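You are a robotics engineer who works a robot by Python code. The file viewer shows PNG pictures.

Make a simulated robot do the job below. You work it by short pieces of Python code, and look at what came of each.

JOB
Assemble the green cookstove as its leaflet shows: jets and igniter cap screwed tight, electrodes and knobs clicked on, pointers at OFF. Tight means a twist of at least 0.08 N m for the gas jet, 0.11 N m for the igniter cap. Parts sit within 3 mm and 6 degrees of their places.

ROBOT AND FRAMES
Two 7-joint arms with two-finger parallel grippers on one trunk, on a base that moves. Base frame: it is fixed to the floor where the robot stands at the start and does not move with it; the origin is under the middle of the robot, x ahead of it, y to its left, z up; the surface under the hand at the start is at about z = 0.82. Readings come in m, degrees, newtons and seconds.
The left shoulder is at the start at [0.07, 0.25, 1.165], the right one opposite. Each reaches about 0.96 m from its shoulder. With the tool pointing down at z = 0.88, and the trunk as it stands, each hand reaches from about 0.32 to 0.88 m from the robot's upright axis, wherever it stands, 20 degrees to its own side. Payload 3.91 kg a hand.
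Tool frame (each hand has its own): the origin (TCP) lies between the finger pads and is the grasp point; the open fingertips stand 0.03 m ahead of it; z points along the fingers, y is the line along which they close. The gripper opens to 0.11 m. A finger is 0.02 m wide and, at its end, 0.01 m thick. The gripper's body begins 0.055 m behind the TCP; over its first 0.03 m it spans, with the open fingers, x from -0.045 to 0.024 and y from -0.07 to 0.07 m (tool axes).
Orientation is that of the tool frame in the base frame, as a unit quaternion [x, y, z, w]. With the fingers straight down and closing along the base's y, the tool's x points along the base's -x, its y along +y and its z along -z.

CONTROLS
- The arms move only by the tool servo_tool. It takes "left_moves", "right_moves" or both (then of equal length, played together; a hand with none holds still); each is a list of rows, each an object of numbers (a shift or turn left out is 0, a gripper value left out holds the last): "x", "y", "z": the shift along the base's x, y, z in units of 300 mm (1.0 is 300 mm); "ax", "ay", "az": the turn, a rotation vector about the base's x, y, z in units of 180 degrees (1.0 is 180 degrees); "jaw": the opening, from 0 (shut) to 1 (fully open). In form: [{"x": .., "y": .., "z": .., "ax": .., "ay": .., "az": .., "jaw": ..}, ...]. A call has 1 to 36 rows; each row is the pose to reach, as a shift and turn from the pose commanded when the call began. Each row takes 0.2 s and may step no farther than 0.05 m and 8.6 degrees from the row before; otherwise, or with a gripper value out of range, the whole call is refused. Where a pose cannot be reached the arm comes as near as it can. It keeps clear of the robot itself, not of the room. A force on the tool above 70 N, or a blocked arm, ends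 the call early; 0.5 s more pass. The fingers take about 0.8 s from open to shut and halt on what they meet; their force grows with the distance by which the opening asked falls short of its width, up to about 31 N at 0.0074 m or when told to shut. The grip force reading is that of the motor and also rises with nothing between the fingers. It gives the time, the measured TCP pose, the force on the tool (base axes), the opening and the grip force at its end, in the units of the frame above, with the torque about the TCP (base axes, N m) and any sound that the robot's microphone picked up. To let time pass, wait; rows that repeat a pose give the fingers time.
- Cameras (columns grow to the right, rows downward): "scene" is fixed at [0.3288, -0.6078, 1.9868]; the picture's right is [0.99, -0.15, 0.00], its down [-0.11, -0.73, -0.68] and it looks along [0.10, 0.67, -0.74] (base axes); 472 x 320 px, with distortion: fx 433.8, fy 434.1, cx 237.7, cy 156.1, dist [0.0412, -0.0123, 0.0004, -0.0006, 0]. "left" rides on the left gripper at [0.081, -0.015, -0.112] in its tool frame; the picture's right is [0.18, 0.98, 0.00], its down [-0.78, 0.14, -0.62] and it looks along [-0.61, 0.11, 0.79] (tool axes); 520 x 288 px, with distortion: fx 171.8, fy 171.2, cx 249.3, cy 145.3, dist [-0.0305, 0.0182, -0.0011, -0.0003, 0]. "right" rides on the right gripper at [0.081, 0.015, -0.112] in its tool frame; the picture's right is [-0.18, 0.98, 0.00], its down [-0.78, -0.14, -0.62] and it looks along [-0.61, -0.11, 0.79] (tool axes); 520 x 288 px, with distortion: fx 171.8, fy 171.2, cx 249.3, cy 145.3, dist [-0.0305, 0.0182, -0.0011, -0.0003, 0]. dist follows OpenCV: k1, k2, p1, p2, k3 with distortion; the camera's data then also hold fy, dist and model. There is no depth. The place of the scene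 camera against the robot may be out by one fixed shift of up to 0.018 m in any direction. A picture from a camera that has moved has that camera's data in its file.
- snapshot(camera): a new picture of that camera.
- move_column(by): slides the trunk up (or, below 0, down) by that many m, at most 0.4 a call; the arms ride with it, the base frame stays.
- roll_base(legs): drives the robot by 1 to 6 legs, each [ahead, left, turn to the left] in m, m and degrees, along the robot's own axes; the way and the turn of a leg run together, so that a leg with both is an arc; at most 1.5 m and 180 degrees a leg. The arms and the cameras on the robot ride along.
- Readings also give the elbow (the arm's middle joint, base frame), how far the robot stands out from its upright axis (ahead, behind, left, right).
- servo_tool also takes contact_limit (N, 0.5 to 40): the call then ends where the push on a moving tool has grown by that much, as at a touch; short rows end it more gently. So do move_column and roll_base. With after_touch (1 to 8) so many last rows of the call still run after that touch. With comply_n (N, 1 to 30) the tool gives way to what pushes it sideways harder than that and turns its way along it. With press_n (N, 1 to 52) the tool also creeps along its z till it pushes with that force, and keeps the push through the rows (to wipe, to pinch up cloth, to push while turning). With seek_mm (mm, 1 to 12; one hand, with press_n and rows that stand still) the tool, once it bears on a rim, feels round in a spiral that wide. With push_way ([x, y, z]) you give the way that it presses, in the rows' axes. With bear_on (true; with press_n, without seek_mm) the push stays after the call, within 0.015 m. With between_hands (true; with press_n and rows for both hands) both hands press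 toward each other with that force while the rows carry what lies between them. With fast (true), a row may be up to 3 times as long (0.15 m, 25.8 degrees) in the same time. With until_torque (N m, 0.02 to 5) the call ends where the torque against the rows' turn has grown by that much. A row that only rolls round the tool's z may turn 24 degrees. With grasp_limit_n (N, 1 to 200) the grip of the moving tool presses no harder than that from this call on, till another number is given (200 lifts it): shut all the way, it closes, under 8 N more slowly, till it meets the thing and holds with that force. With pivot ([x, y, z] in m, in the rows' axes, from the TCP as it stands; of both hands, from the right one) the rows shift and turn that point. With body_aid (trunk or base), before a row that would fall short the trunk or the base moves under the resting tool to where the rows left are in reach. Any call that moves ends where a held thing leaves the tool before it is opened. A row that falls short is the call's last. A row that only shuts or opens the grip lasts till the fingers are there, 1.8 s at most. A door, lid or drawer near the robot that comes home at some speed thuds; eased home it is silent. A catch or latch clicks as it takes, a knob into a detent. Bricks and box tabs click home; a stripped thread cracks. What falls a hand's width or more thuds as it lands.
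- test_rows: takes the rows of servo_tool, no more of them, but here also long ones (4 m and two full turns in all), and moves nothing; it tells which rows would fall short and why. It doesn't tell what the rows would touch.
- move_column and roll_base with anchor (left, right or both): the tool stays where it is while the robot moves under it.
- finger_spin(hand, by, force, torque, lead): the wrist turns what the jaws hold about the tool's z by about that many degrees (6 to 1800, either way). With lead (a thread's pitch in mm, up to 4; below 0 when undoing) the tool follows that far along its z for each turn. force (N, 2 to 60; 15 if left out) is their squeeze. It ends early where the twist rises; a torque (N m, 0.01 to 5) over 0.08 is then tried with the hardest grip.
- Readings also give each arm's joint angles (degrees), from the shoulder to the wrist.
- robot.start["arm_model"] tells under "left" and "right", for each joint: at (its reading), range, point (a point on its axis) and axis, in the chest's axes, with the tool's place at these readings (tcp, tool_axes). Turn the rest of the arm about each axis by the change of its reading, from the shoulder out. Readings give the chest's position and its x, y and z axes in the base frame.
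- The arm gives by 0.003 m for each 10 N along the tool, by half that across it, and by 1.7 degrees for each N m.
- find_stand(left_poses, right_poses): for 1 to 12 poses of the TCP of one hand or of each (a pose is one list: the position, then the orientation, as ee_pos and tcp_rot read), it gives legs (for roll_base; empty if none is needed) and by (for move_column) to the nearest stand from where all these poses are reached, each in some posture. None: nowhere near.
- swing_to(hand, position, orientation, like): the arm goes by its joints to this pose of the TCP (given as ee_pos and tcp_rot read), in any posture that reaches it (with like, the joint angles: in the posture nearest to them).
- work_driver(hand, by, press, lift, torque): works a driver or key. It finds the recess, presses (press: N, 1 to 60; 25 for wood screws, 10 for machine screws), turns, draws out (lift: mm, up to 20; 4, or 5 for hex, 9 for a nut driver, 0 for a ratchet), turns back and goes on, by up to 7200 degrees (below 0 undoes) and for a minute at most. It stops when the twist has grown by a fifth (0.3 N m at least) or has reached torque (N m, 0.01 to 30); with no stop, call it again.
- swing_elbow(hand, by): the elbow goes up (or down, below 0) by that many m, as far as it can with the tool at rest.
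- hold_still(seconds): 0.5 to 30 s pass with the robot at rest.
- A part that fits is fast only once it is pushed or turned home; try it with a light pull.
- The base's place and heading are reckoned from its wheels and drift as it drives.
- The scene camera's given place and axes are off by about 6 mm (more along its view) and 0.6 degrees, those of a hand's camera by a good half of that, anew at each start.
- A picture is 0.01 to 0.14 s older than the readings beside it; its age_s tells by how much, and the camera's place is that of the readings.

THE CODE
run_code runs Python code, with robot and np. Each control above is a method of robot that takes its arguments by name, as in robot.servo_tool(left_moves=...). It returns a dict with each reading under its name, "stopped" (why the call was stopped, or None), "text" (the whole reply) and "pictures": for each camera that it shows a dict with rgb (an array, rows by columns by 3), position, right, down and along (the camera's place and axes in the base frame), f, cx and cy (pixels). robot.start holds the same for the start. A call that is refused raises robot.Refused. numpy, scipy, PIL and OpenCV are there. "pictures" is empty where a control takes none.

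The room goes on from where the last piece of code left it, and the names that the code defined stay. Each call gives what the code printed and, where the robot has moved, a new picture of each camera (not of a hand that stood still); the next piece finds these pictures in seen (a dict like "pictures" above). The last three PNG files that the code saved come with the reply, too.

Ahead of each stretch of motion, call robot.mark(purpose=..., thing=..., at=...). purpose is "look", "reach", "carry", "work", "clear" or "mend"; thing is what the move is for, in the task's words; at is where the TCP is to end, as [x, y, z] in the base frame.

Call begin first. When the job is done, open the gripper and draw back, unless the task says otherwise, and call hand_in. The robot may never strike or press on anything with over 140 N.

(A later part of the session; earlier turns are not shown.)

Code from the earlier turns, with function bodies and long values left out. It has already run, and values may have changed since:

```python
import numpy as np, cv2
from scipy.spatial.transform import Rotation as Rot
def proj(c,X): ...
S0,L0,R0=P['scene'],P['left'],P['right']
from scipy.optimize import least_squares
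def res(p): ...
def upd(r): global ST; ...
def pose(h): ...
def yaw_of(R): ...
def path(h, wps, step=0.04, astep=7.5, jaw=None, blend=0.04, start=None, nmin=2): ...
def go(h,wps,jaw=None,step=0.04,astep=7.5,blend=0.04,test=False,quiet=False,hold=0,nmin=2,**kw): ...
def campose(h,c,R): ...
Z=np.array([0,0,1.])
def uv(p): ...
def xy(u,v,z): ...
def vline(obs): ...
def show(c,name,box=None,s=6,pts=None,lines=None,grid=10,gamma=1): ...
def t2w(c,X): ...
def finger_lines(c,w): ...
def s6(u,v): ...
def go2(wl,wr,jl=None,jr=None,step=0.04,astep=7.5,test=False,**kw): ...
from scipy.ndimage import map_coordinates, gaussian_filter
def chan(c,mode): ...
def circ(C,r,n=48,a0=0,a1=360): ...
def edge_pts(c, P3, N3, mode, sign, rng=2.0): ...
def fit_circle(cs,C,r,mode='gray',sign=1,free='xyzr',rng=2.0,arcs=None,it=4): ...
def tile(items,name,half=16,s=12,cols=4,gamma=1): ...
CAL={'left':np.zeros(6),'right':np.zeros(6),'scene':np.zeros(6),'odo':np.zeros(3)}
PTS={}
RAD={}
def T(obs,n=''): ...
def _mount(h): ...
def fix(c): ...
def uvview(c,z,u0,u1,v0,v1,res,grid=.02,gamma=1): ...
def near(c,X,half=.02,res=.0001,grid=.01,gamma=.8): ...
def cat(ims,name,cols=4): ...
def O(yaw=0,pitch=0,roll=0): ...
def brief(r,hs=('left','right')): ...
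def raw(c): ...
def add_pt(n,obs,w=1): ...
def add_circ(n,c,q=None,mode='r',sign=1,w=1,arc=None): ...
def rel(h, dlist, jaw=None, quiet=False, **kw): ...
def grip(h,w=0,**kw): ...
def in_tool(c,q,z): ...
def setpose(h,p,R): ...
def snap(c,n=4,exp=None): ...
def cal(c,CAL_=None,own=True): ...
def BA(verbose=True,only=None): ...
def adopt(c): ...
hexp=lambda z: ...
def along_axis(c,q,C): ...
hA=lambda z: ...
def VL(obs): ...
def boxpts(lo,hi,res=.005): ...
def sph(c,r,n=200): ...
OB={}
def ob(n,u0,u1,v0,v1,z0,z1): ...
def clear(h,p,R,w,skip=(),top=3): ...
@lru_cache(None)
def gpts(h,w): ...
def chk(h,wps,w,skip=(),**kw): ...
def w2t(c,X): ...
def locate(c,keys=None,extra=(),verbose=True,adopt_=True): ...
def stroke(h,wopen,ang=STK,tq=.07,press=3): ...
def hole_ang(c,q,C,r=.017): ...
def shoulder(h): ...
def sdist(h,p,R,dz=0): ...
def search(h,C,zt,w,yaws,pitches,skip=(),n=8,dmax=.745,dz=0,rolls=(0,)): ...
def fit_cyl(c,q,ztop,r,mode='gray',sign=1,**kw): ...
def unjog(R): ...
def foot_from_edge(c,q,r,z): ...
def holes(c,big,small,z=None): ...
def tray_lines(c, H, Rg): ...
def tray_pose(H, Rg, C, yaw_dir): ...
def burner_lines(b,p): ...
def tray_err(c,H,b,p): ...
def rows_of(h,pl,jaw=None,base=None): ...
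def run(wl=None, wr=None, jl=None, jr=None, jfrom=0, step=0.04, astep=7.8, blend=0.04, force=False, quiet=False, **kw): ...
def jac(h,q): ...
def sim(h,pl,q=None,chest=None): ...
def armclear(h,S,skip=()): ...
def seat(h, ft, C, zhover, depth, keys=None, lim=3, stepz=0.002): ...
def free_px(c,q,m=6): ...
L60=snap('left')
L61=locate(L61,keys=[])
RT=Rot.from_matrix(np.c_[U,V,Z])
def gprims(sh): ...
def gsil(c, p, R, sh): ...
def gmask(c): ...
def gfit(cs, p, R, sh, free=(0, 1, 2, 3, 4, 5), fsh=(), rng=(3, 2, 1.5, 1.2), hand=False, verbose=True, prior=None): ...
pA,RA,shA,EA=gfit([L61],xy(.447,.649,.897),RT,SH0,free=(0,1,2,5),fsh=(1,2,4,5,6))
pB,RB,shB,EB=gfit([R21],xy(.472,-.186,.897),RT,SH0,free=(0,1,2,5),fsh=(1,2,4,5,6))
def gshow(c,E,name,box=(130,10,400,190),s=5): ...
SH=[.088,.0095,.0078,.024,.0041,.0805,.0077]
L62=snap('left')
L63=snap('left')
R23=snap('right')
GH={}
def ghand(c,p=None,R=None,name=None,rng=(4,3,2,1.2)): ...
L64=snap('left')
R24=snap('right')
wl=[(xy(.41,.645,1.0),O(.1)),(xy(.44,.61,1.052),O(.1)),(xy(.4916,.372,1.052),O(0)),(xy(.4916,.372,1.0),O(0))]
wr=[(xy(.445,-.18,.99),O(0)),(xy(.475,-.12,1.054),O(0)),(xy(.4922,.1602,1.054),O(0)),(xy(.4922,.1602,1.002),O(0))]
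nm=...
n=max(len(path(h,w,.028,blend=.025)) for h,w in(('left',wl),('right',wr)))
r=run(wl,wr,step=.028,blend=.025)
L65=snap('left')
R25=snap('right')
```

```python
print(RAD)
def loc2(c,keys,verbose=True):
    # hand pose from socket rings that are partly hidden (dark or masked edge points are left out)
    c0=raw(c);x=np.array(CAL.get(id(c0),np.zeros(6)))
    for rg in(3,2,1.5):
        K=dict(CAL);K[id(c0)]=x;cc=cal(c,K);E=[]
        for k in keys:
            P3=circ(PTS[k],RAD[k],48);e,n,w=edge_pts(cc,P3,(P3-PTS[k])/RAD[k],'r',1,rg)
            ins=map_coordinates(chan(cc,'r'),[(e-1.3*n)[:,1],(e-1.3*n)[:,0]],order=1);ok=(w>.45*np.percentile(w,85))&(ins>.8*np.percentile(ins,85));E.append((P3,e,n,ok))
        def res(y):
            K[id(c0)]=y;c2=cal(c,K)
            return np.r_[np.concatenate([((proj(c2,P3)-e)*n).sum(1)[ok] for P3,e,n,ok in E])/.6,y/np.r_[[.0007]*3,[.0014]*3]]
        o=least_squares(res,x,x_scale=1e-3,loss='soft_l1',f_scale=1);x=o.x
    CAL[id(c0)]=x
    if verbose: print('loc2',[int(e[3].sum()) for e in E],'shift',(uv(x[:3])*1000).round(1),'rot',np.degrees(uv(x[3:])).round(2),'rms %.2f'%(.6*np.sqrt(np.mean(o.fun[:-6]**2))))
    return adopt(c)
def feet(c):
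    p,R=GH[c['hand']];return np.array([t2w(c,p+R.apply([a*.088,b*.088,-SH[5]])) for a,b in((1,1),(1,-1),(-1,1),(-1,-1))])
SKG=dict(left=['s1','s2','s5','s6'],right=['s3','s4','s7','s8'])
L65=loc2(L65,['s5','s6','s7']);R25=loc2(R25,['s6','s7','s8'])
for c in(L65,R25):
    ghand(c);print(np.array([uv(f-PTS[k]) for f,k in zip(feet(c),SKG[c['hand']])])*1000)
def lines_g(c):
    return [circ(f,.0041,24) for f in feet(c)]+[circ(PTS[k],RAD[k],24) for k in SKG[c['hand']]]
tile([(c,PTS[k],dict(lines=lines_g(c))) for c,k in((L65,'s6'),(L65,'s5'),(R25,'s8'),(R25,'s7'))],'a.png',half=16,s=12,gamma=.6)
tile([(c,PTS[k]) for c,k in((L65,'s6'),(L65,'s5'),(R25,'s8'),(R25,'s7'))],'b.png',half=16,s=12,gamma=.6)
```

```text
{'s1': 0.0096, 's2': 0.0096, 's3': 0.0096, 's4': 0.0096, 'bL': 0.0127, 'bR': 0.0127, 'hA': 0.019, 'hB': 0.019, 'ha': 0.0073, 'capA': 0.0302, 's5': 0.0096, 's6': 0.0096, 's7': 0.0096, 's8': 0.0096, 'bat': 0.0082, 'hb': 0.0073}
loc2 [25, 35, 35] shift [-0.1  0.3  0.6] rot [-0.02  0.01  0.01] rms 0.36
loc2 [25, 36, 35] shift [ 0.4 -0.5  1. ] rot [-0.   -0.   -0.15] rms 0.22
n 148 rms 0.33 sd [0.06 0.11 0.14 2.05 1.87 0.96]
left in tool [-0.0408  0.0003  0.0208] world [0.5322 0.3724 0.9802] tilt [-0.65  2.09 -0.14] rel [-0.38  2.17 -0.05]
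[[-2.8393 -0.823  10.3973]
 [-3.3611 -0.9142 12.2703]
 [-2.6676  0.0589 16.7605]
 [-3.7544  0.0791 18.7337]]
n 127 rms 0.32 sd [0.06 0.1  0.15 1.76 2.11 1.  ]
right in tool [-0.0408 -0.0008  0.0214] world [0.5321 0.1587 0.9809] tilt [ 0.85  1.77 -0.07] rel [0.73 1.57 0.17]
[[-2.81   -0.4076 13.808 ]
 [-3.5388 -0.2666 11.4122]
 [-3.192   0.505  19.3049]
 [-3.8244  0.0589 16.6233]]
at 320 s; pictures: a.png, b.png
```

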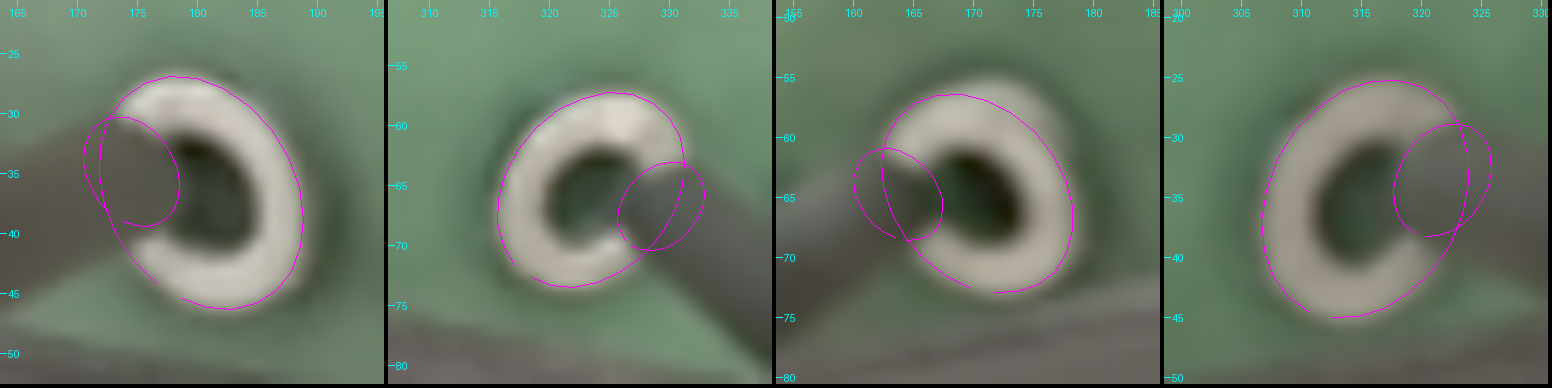

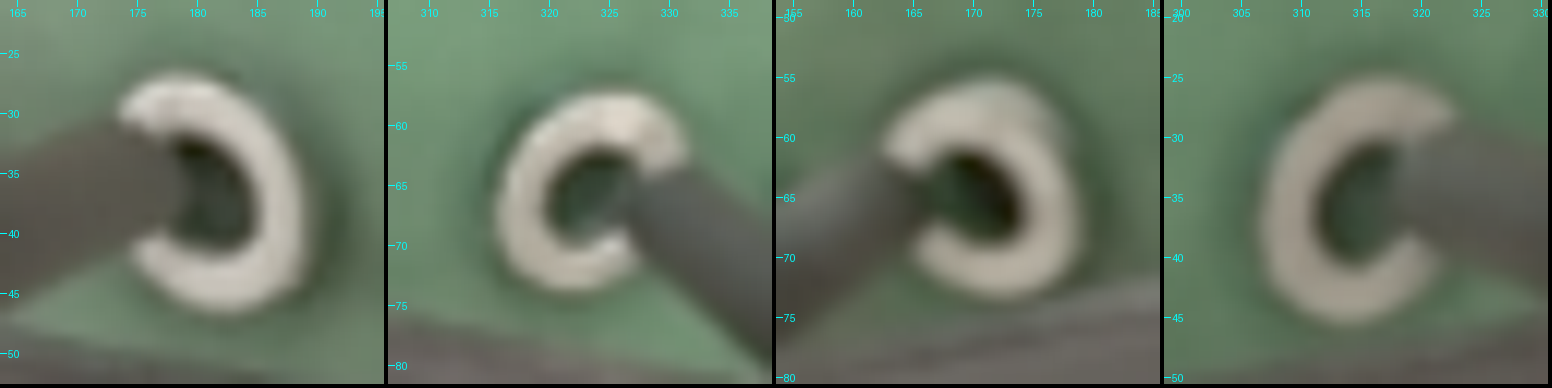

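```python
GB=dict(left=(-.3,-.2),right=(.33,-.04))
def gtarget(c,dz):
    h=c['hand'];p,R=GH[h];S=np.array([uv(PTS[k]) for k in SKG[h]]);M=np.array([(1,1),(1,-1),(-1,1),(-1,-1)])*.088;D=S[:,:2]-S[:,:2].mean(0)
    yaw=np.degrees(np.arctan2((M[:,0]*D[:,1]-M[:,1]*D[:,0]).sum(),(M*D).sum()))
    Rg=RT*Rot.from_rotvec([*GB[h],yaw],degrees=True);Rh=Rg*R.inv();fm=p+R.apply([0,0,-SH[5]])
    return xy(*S.mean(0))+[0,0,dz]-Rh.apply(fm),Rh
tl=gtarget(L65,.004);tr=gtarget(R25,.004);print(uv(tl[0]),uv(tr[0]))
robot.mark(purpose='carry',thing='grates',at=[float(x) for x in tl[0]])
r=run([tl],[tr],step=.005,astep=1)
def gcheck(h,name=None):
    c=snap(h);c=loc2(c,['s5','s6','s7'] if h=='left' else ['s6','s7','s8']);ghand(c,name=name);print((np.array([uv(f-PTS[k]) for f,k in zip(feet(c),SKG[h])])*1000).round(1).tolist());return c
L66=gcheck('left');R26=gcheck('right')
def gt(cl,cr):
    it=((cl,'s6'),(cl,'s5'),(cr,'s8'),(cr,'s7'))
    tile([(c,PTS[k],dict(lines=lines_g(c))) for c,k in it]+[(c,PTS[k]) for c,k in it],'a.png',half=16,s=12,gamma=.6)
gt(L66,R26)
```

```text
[0.4905 0.3718 0.9889] [0.4915 0.1604 0.9899]
t 321.1 stopped: None
left uvz [0.4913 0.3714 0.9887] yaw 0.4 z [ 0.037  0.003 -0.999] F [-0.3  0.4 -7.9] T [-0.    0.26  0.01] w 0.0079 31.2 
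   q [61.8, 59.4, -86.4, 133.0, 62.9, -84.3, 74.9] elb [0.359 0.72  1.224] out 0.655
right uvz [0.4919 0.1606 0.9891] yaw 0.3 z [ 0.027 -0.008 -1.   ] F [ 0.7  0.  -7.4] T [0.01 0.3  0.01] w 0.0079 30.7 
   q [75.6, 15.3, -99.8, 115.8, -110.3, 84.8, -77.3] elb [ 0.543 -0.204  1.224] out 0.655
  > left joints allow a turn about the tool's z of: [250.0, -100.0]
  > right joints allow a turn about the tool's z of: [270.0, -100.0]
loc2 [32, 17, 21] shift [-0.  -0.6  0.8] rot [-0.04  0.01  0.04] rms 0.17
n 139 rms 0.44 sd [0.1  0.16 0.27 2.68 2.31 1.31]
left in tool [-0.0407  0.0003  0.0202] world [0.5316 0.3717 0.9701] tilt [-0.58  0.11  0.4 ] rel [-0.8   2.22 -0.  ]
[[-1.4, -0.6, 3.4], [-0.3, -0.7, 5.1], [-1.4, -1.4, 3.7], [-0.8, -1.4, 5.5]]
loc2 [30, 30, 14] shift [0.3 0.1 0.7] rot [ 0.02 -0.   -0.06] rms 0.17
n 119 rms 0.32 sd [0.06 0.11 0.16 1.8  2.24 1.11]
right in tool [-0.0408 -0.0009  0.0213] world [0.5337 0.1591 0.9697] tilt [ 0.48 -0.07  0.3 ] rel [0.84 1.52 0.13]
[[0.8, 0.0, 4.8], [1.3, 0.2, 3.6], [0.4, -0.1, 4.7], [0.9, -0.6, 3.2]]
at 321 s; pictures: scene, right, left, a.png
```

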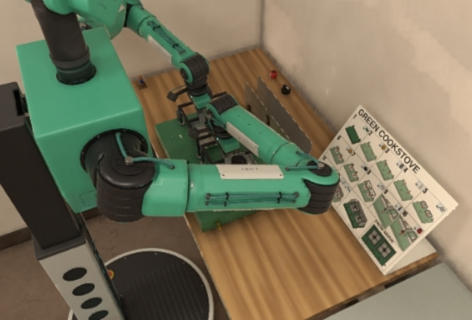

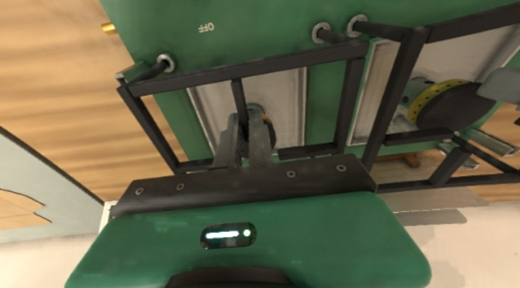

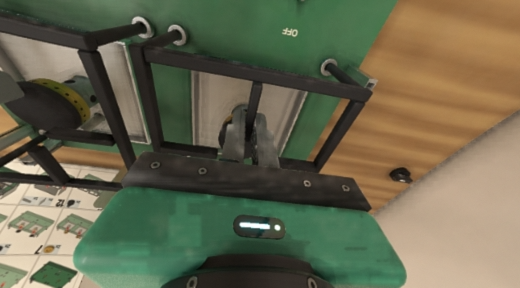

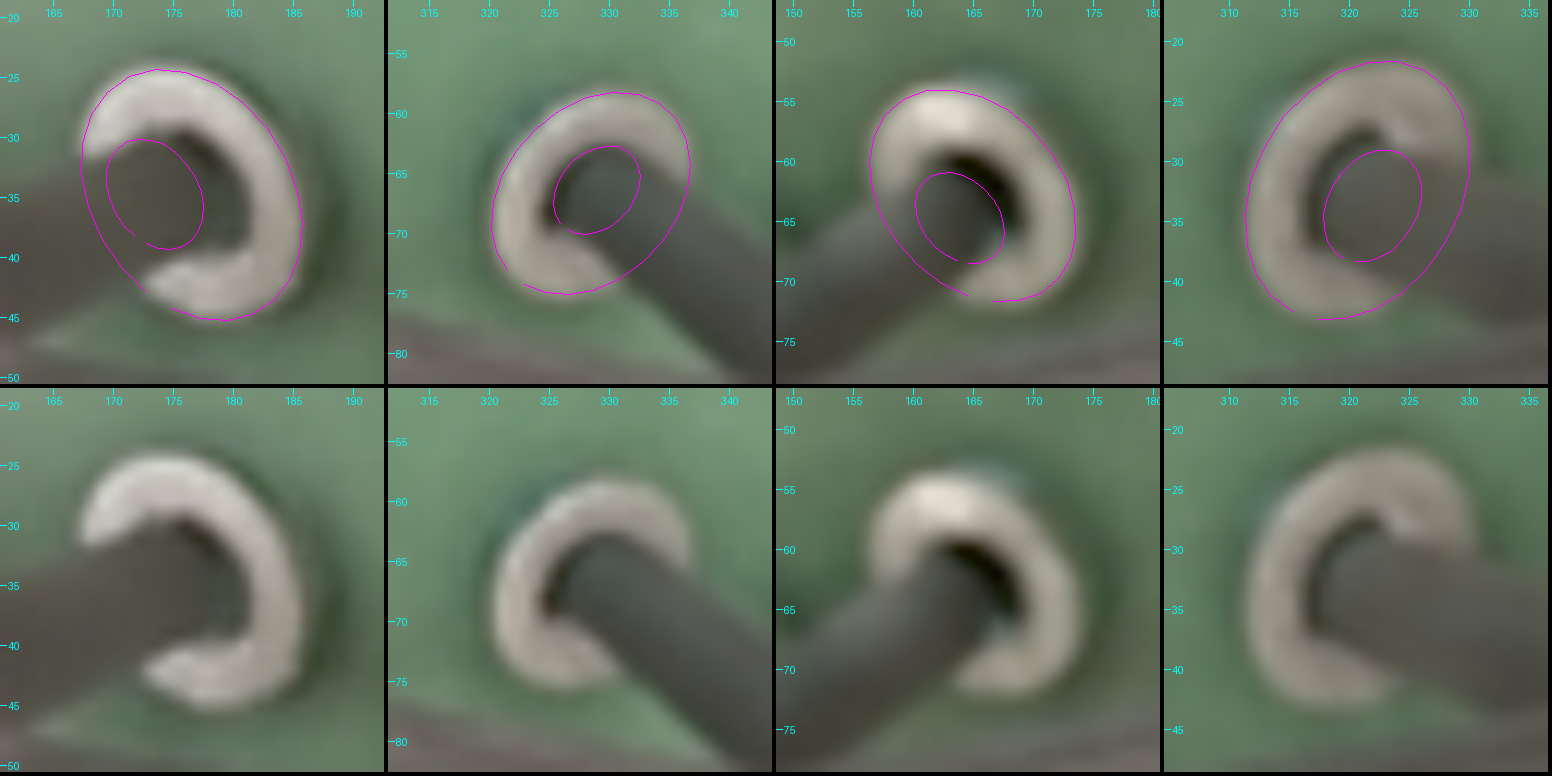

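```python
robot.mark(purpose='carry',thing='left grate',at=[float(x) for x in pose('left')[0]-[0,0,.012]])
r=rel('left',[(.001,.0011,-.001,-.25)]+[(.001,.0011,-.001-.002*i,-.25) for i in range(1,8)],contact_limit=3.5)
L67=gcheck('left');gt(L67,R26)
```

```text
t 323.2 stopped: stopped in row 8 (left hand): the force on the tool changed by as much as was asked; the commanded pose now lies on the row's line, as far along as the tool got
left uvz [0.4905 0.372  0.9787] yaw -0.1 z [ 0.045  0.004 -0.999] F [-0.2 -0.9 -4.7] T [-0.17  0.08  0.01] w 0.0079 30.7 
   q [60.7, 59.3, -86.9, 132.3, 61.2, -83.3, 74.2] elb [0.358 0.717 1.217] out 0.654
  > left joints allow a turn about the tool's z of: [250.0, -100.0]
  > stopped in row 8 (left hand): the force on the tool changed by as much as was asked; the commanded pose now lies on the row's line, as far along as the tool got
loc2 [27, 19, 20] shift [0.4 0.1 0.7] rot [-0.03 -0.    0.06] rms 0.17
n 132 rms 0.35 sd [0.07 0.12 0.15 2.18 1.88 1.09]
left in tool [-0.0409  0.0005  0.0211] world [0.5328 0.3727 0.9597] tilt [-0.56 -0.11 -0.09] rel [-0.76  2.5  -0.  ]
[[0.9, -0.3, -6.7], [0.5, -0.4, -5.1], [0.9, 0.4, -7.1], [-0.0, 0.4, -5.4]]
at 323 s; pictures: scene, left, a.png
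```

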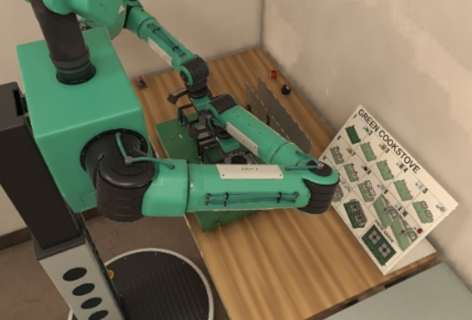

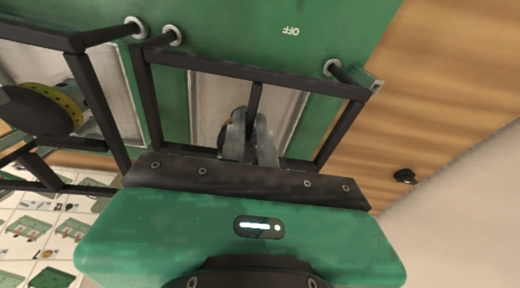

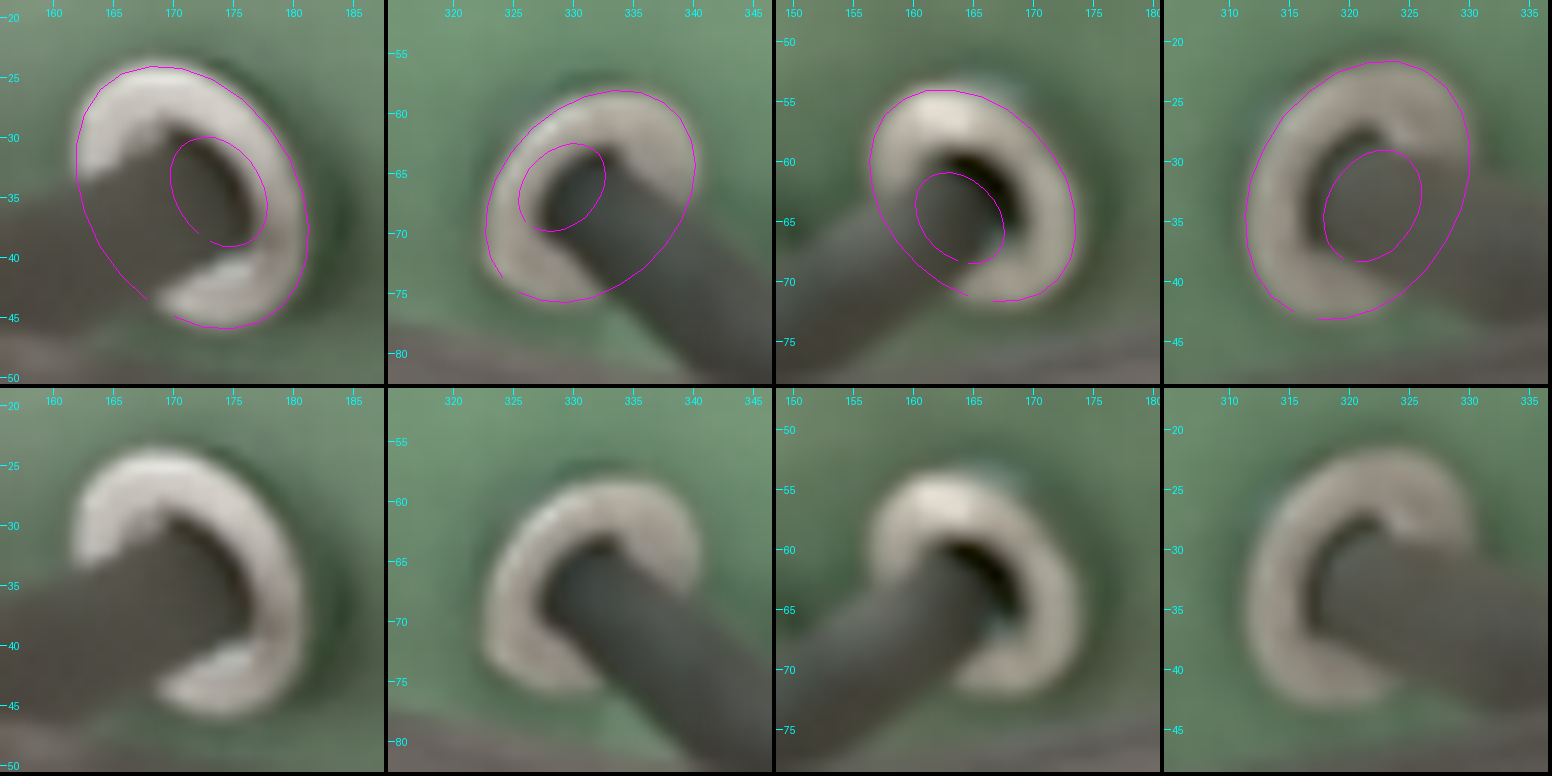

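```python
r=rel('left',[(0,0,-.001*i) for i in range(1,6)],contact_limit=6)
L68=gcheck('left')
robot.mark(purpose='carry',thing='right grate',at=[float(x) for x in pose('right')[0]-[0,0,.012]])
r=rel('right',[(-.0007,.0002,-.001,-.15)]+[(-.0007,.0002,-.001-.002*i,-.15) for i in range(1,9)],contact_limit=7)
R27=gcheck('right');gt(L68,R27)
```

```text
t 324.6 stopped: stopped in row 4 (left hand): the force on the tool changed by as much as was asked; the commanded pose now lies on the row's line, as far along as the tool got
left uvz [0.4904 0.372  0.9787] yaw 0.2 z [ 0.049  0.003 -0.999] F [-0.2  0.3 -5.1] T [-0.07  0.04  0.02] w 0.0079 30.7 
   q [60.6, 59.3, -86.8, 132.4, 61.0, -83.3, 74.4] elb [0.357 0.716 1.219] out 0.655
  > left joints allow a turn about the tool's z of: [250.0, -100.0]
  > stopped in row 4 (left hand): the force on the tool changed by as much as was asked; the commanded pose now lies on the row's line, as far along as the tool got
loc2 [33, 19, 20] shift [0.  0.2 0.8] rot [-0.01  0.   -0.03] rms 0.18
n 132 rms 0.35 sd [0.06 0.12 0.14 2.06 1.82 1.03]
left in tool [-0.0409  0.0004  0.0213] world [0.5327 0.3728 0.9595] tilt [-0.46 -0.06  0.06] rel [-0.65  2.69 -0.01]
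[[0.5, 0.2, -6.7], [0.5, 0.1, -5.4], [0.5, 0.4, -7.0], [0.0, 0.4, -5.6]]
t 326.9 stopped: stopped in row 9 (right hand): the force on the tool changed by as much as was asked; the commanded pose now lies on the row's line, as far along as the tool got
right uvz [0.4899 0.1605 0.9772] yaw 0.3 z [ 0.034 -0.003 -0.999] F [-0.2 -0.2 -7.2] T [ 0.07  0.1  -0.05] w 0.0079 31.0 
   q [74.7, 15.3, -100.8, 115.5, -112.0, 84.0, -77.1] elb [ 0.539 -0.2    1.218] out 0.655
  > right joints allow a turn about the tool's z of: [270.0, -100.0]
  > stopped in row 9 (right hand): the force on the tool changed by as much as was asked; the commanded pose now lies on the row's line, as far along as the tool got
loc2 [29, 32, 33] shift [ 0.2 -0.6  1.6] rot [-0.01  0.   -0.12] rms 0.23
n 129 rms 0.34 sd [0.06 0.11 0.17 1.99 2.28 1.14]
right in tool [-0.0408 -0.0009  0.0213] world [0.5324 0.1593 0.9589] tilt [ 0.96 -0.32  0.32] rel [1.13 1.63 0.17]
[[-0.1, 0.9, -4.8], [0.4, 1.1, -7.6], [-0.5, 0.7, -5.8], [0.1, 0.3, -8.8]]
at 327 s; pictures: scene, right, a.png
```

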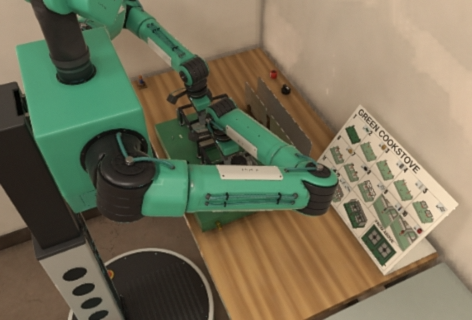

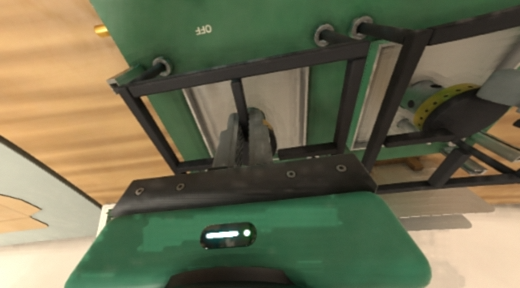

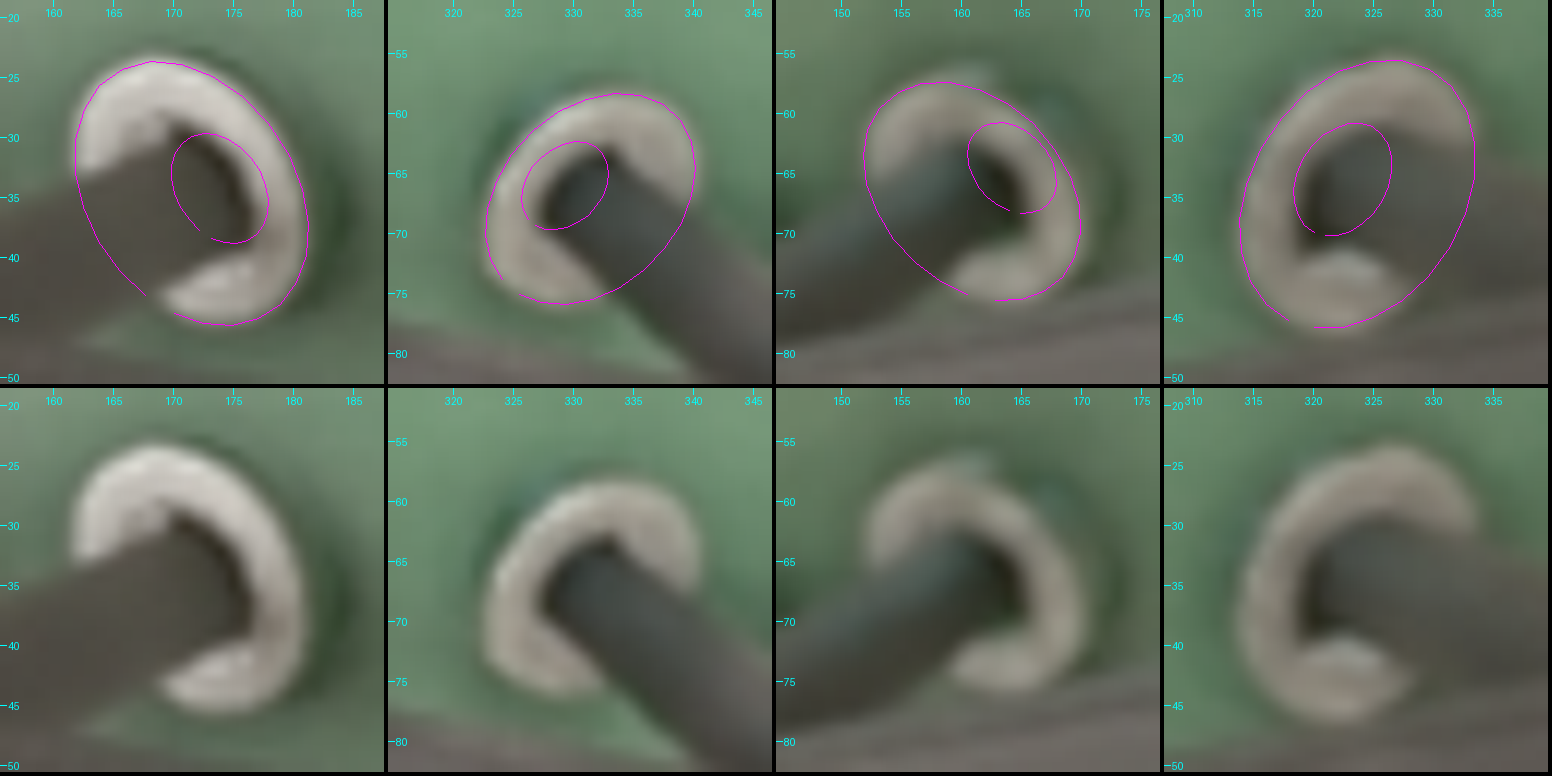

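```python
Ls={k:v for k,v in globals().items() if (k[0] in 'LRS') and k[1:].isdigit() and isinstance(v,dict) and 'rgb' in v}
def views(X,n=8,minpx=12):
    out=[]
    for k,c in Ls.items():
        try: c=cal(c)
        except Exception: continue
        q=proj(c,X)[0];H,W=c['rgb'].shape[:2]
        if not(minpx<q[0]<W-minpx and 5<q[1]<H-5): continue
        if 'hand' in c:
            cc=dict(c);cc.setdefault('w',.05)
            if gmask(cc)[int(q[1]),int(q[0])]: continue
        d=np.linalg.norm(X-c['position']);sc=np.linalg.norm(proj(c,X+np.cross(X-c['position'],Z)/np.linalg.norm(np.cross(X-c['position'],Z))*.001)[0]-q)
        out.append((round(float(sc),2),k,q.round()))
    return sorted(out,key=lambda x:-x[0])[:n]
for n,X in(('batt',xy(.375,.78,.86)),('red',xy(.91,.635,.84)),('kB',xy(.912,.52,.84)),('kA',xy(.652,.775,.84)),('bat',PTS['bat'])):
    print(n,[(a,b) for a,b,c in views(X,12)])
X=xy(.375,.78,.85);tile([(cal(Ls[k]),X) for a,k,q in views(X,8)],'a.png',half=32,s=6,gamma=.7)
X=PTS['bat'];tile([(cal(Ls[k]),X) for a,k,q in views(X,12)],'b.png',half=19,s=10,gamma=.5)
X=xy(.91,.635,.84);tile([(cal(Ls[k]),X) for a,k,q in views(X,8)],'c.png',half=19,s=10,gamma=.7)
```

```text
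batt [(1.09, 'L62'), (1.09, 'L63'), (1.0, 'L64'), (0.92, 'L61'), (0.91, 'L60'), (0.25, 'S0'), (0.25, 'S1'), (0.25, 'S2'), (0.25, 'S3'), (0.25, 'S4'), (0.25, 'S5'), (0.25, 'S6')]
red [(1.87, 'L48'), (0.72, 'L51'), (0.69, 'L50'), (0.68, 'R15'), (0.49, 'R27'), (0.48, 'R26'), (0.47, 'R25'), (0.4, 'L1'), (0.35, 'L0'), (0.23, 'S0'), (0.23, 'S1'), (0.23, 'S2')]
kB [(0.99, 'L5'), (0.99, 'L38'), (0.97, 'L23'), (0.91, 'L4'), (0.81, 'L37'), (0.81, 'L47'), (0.73, 'L46'), (0.72, 'L3'), (0.64, 'L56'), (0.63, 'R18'), (0.55, 'R17'), (0.54, 'R16')]
kA [(1.93, 'L27'), (1.42, 'L26'), (1.02, 'L53'), (0.88, 'L33'), (0.88, 'L39'), (0.87, 'L32'), (0.87, 'L57'), (0.85, 'L52'), (0.77, 'L55'), (0.74, 'L31'), (0.7, 'L54'), (0.69, 'L0')]
bat [(3.15, 'L51'), (1.27, 'L11'), (0.86, 'L17'), (0.84, 'L16'), (0.74, 'L15'), (0.73, 'L14'), (0.3, 'S0'), (0.3, 'S1'), (0.3, 'S2'), (0.3, 'S3'), (0.3, 'S4'), (0.3, 'S5')]
at 327 s; pictures: a.png, b.png, c.png
```

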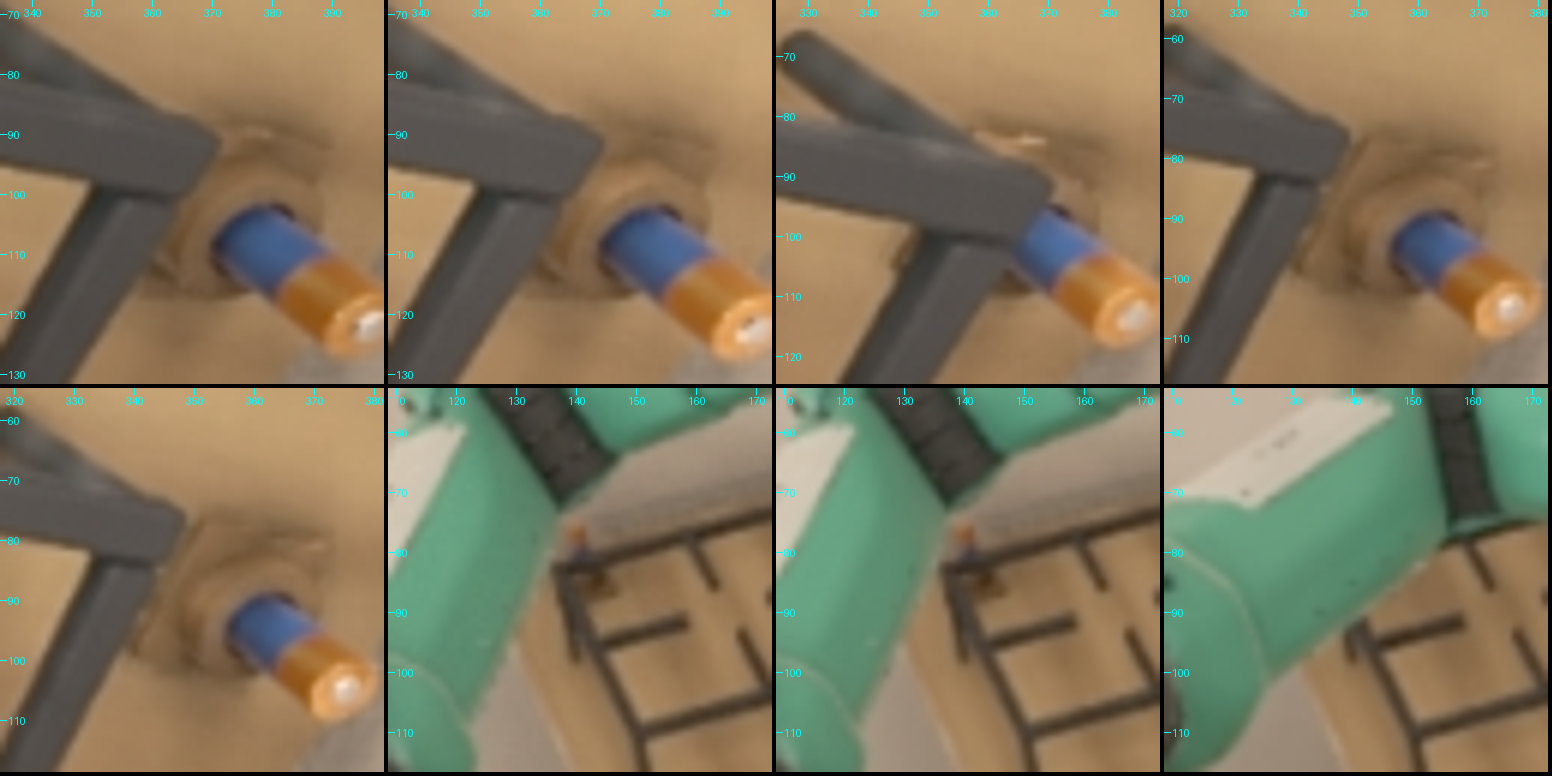

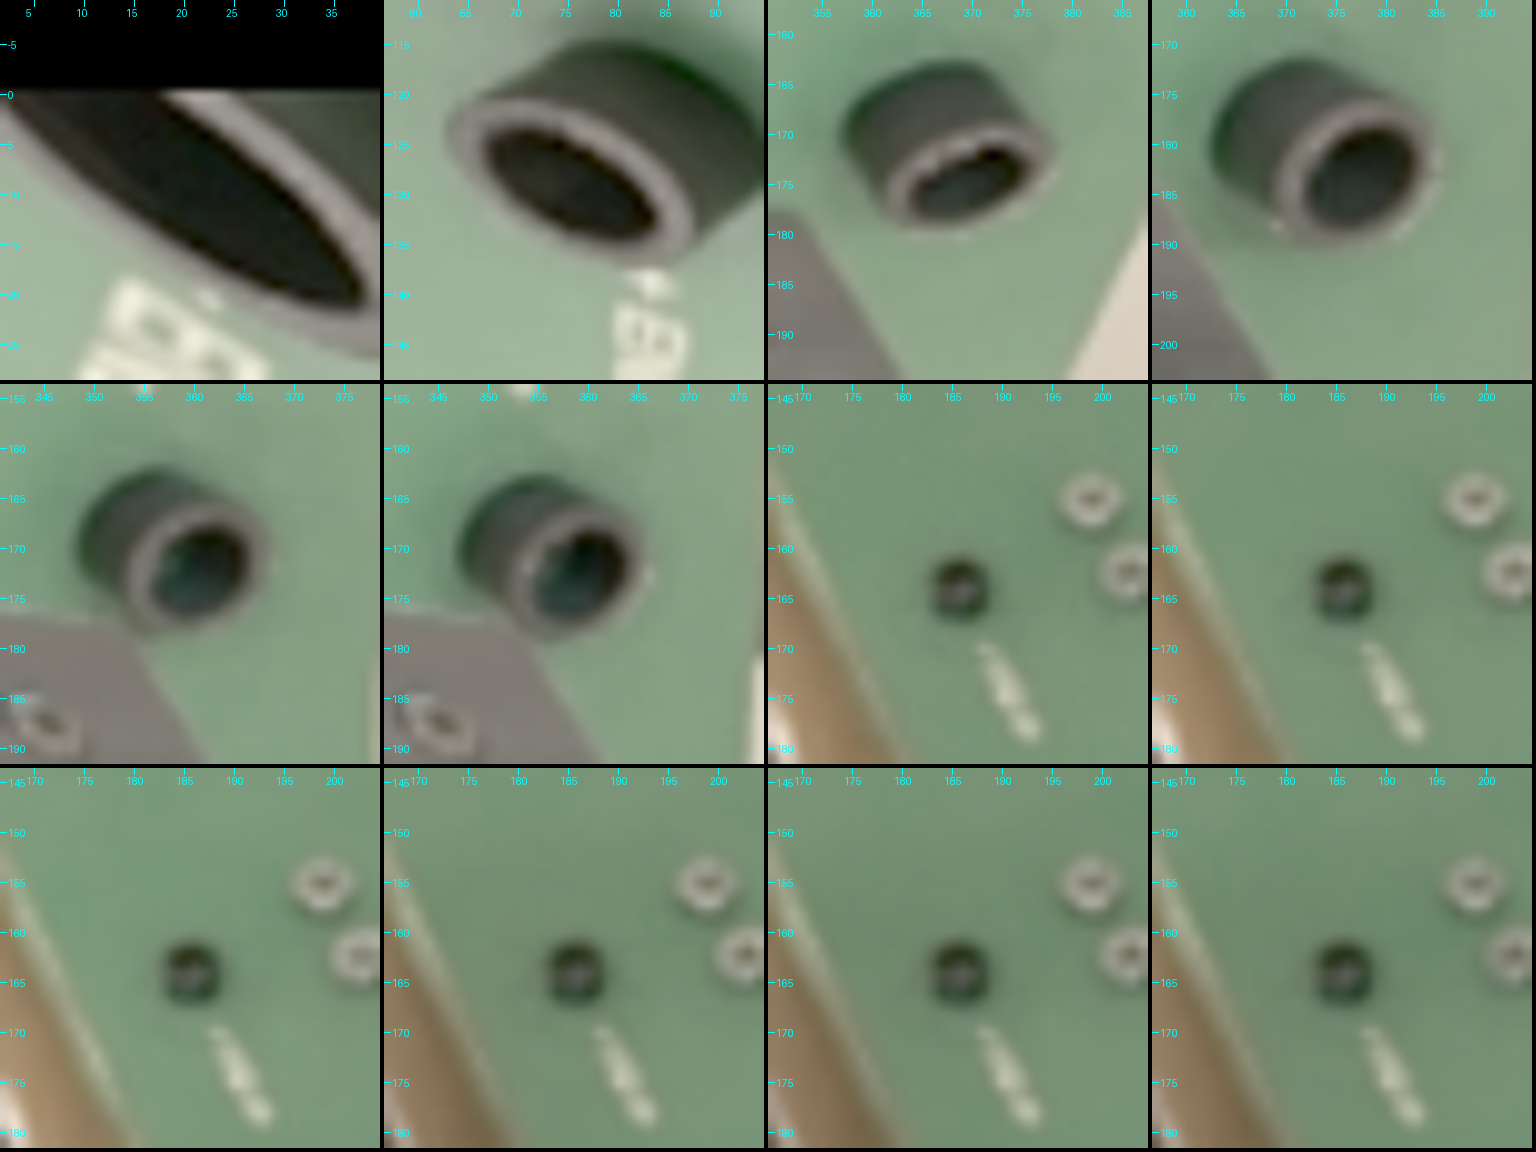

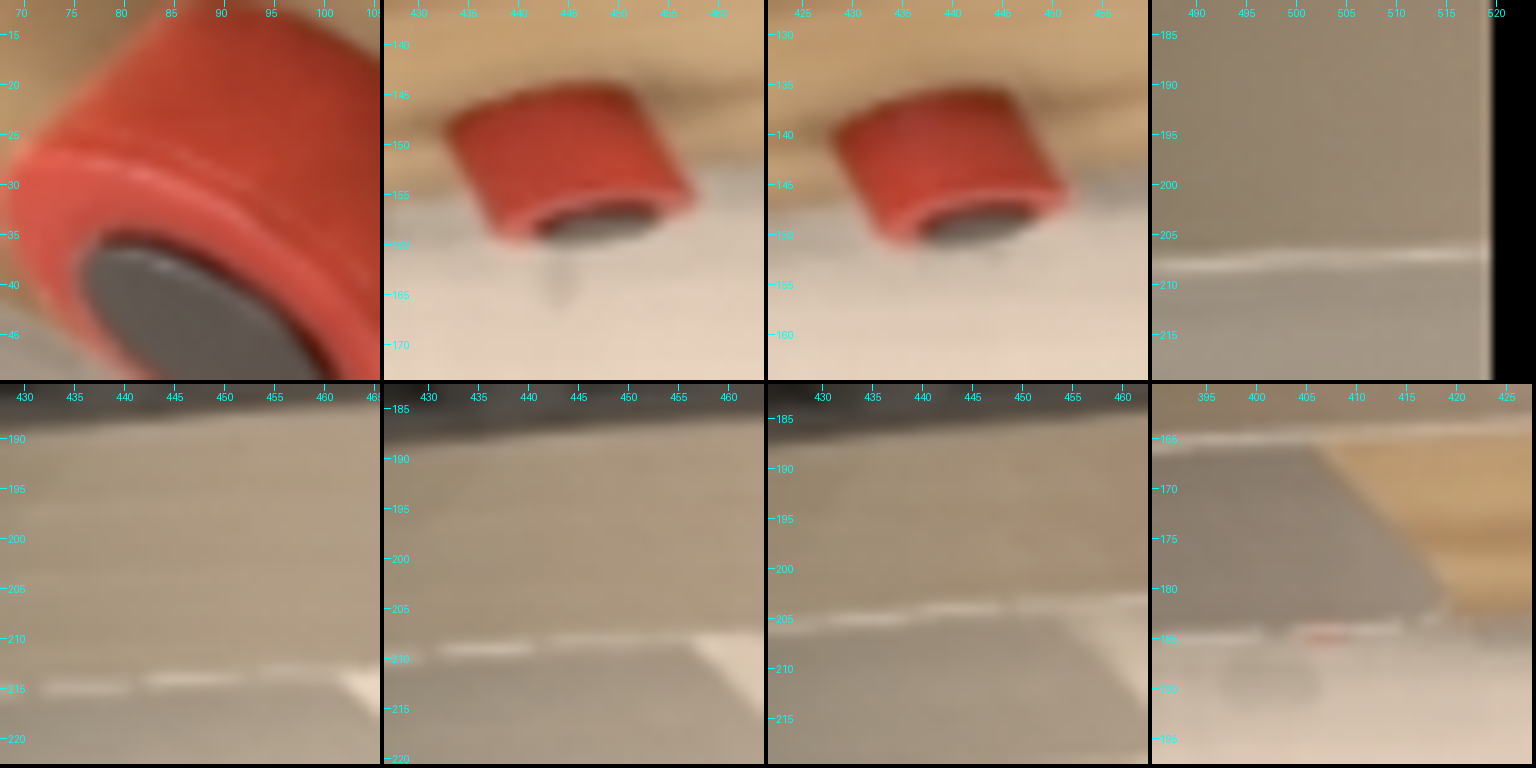

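```python
Bt=T([(L62,(396.2,121.8)),(L64,(384.2,113)),(L61,(375.2,104.4)),(L60,(375.5,102.6)),(S0,(139.6,76))],'nub')
Bt=T([(L62,(396.2,121.8)),(L64,(384.2,113)),(L61,(375.2,104.4)),(L60,(375.5,102.6))],'nub')
cs=[cal(c) for c in(L61,L62,L63,L64,L60)]
p,e=fit_circle(cs,Bt-[0,0,.0015],.007,'r',1,'xyzr');print(uv(p[:3]),p[3],e)
X=xy(.652,.775,.835);tile([(cal(Ls[k]),X) for k in('L27','L26','L53','L33','L39','L32','L57','L52')],'a.png',half=48,s=4,gamma=.5)
X=xy(.912,.52,.835);vs=views(X,40);print([(a,b) for a,b,c in vs])
tile([(cal(Ls[k]),X) for a,k,q in vs[:20]],'b.png',half=30,s=5,cols=5,gamma=.5)
X=xy(.84,-.05,.94);vs=views(X,40);print([(a,b) for a,b,c in vs])
```

```text
nub [0.3835 0.8057 0.8759] [0.0008, 0.0006, 0.0012, 0.0018, 0.0007]
nub [0.3835 0.8056 0.8762] [0.0007, 0.0004, 0.001, 0.0019]
[0.3878 0.8148 0.8663] 0.007027238121184341 0.25
[(0.97, 'L38'), (0.96, 'L5'), (0.95, 'L23'), (0.89, 'L4'), (0.8, 'L37'), (0.79, 'L47'), (0.72, 'L46'), (0.71, 'L3'), (0.64, 'L56'), (0.61, 'R18'), (0.54, 'R17'), (0.53, 'R16'), (0.52, 'R15'), (0.49, 'L51'), (0.48, 'L50'), (0.42, 'R27'), (0.41, 'R26'), (0.4, 'R25'), (0.37, 'L1'), (0.24, 'S0'), (0.24, 'S1'), (0.24, 'S2'), (0.24, 'S3'), (0.24, 'S4'), (0.24, 'S5'), (0.24, 'S6'), (0.24, 'S7'), (0.24, 'S30')]
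[(1.01, 'R1'), (0.71, 'L65'), (0.67, 'L55'), (0.61, 'L54'), (0.6, 'R3'), (0.47, 'L0'), (0.34, 'S0'), (0.34, 'S1'), (0.34, 'S2'), (0.34, 'S3'), (0.34, 'S4'), (0.34, 'S5'), (0.34, 'S6'), (0.34, 'S7'), (0.34, 'S30')]
at 327 s; pictures: a.png, b.png
```

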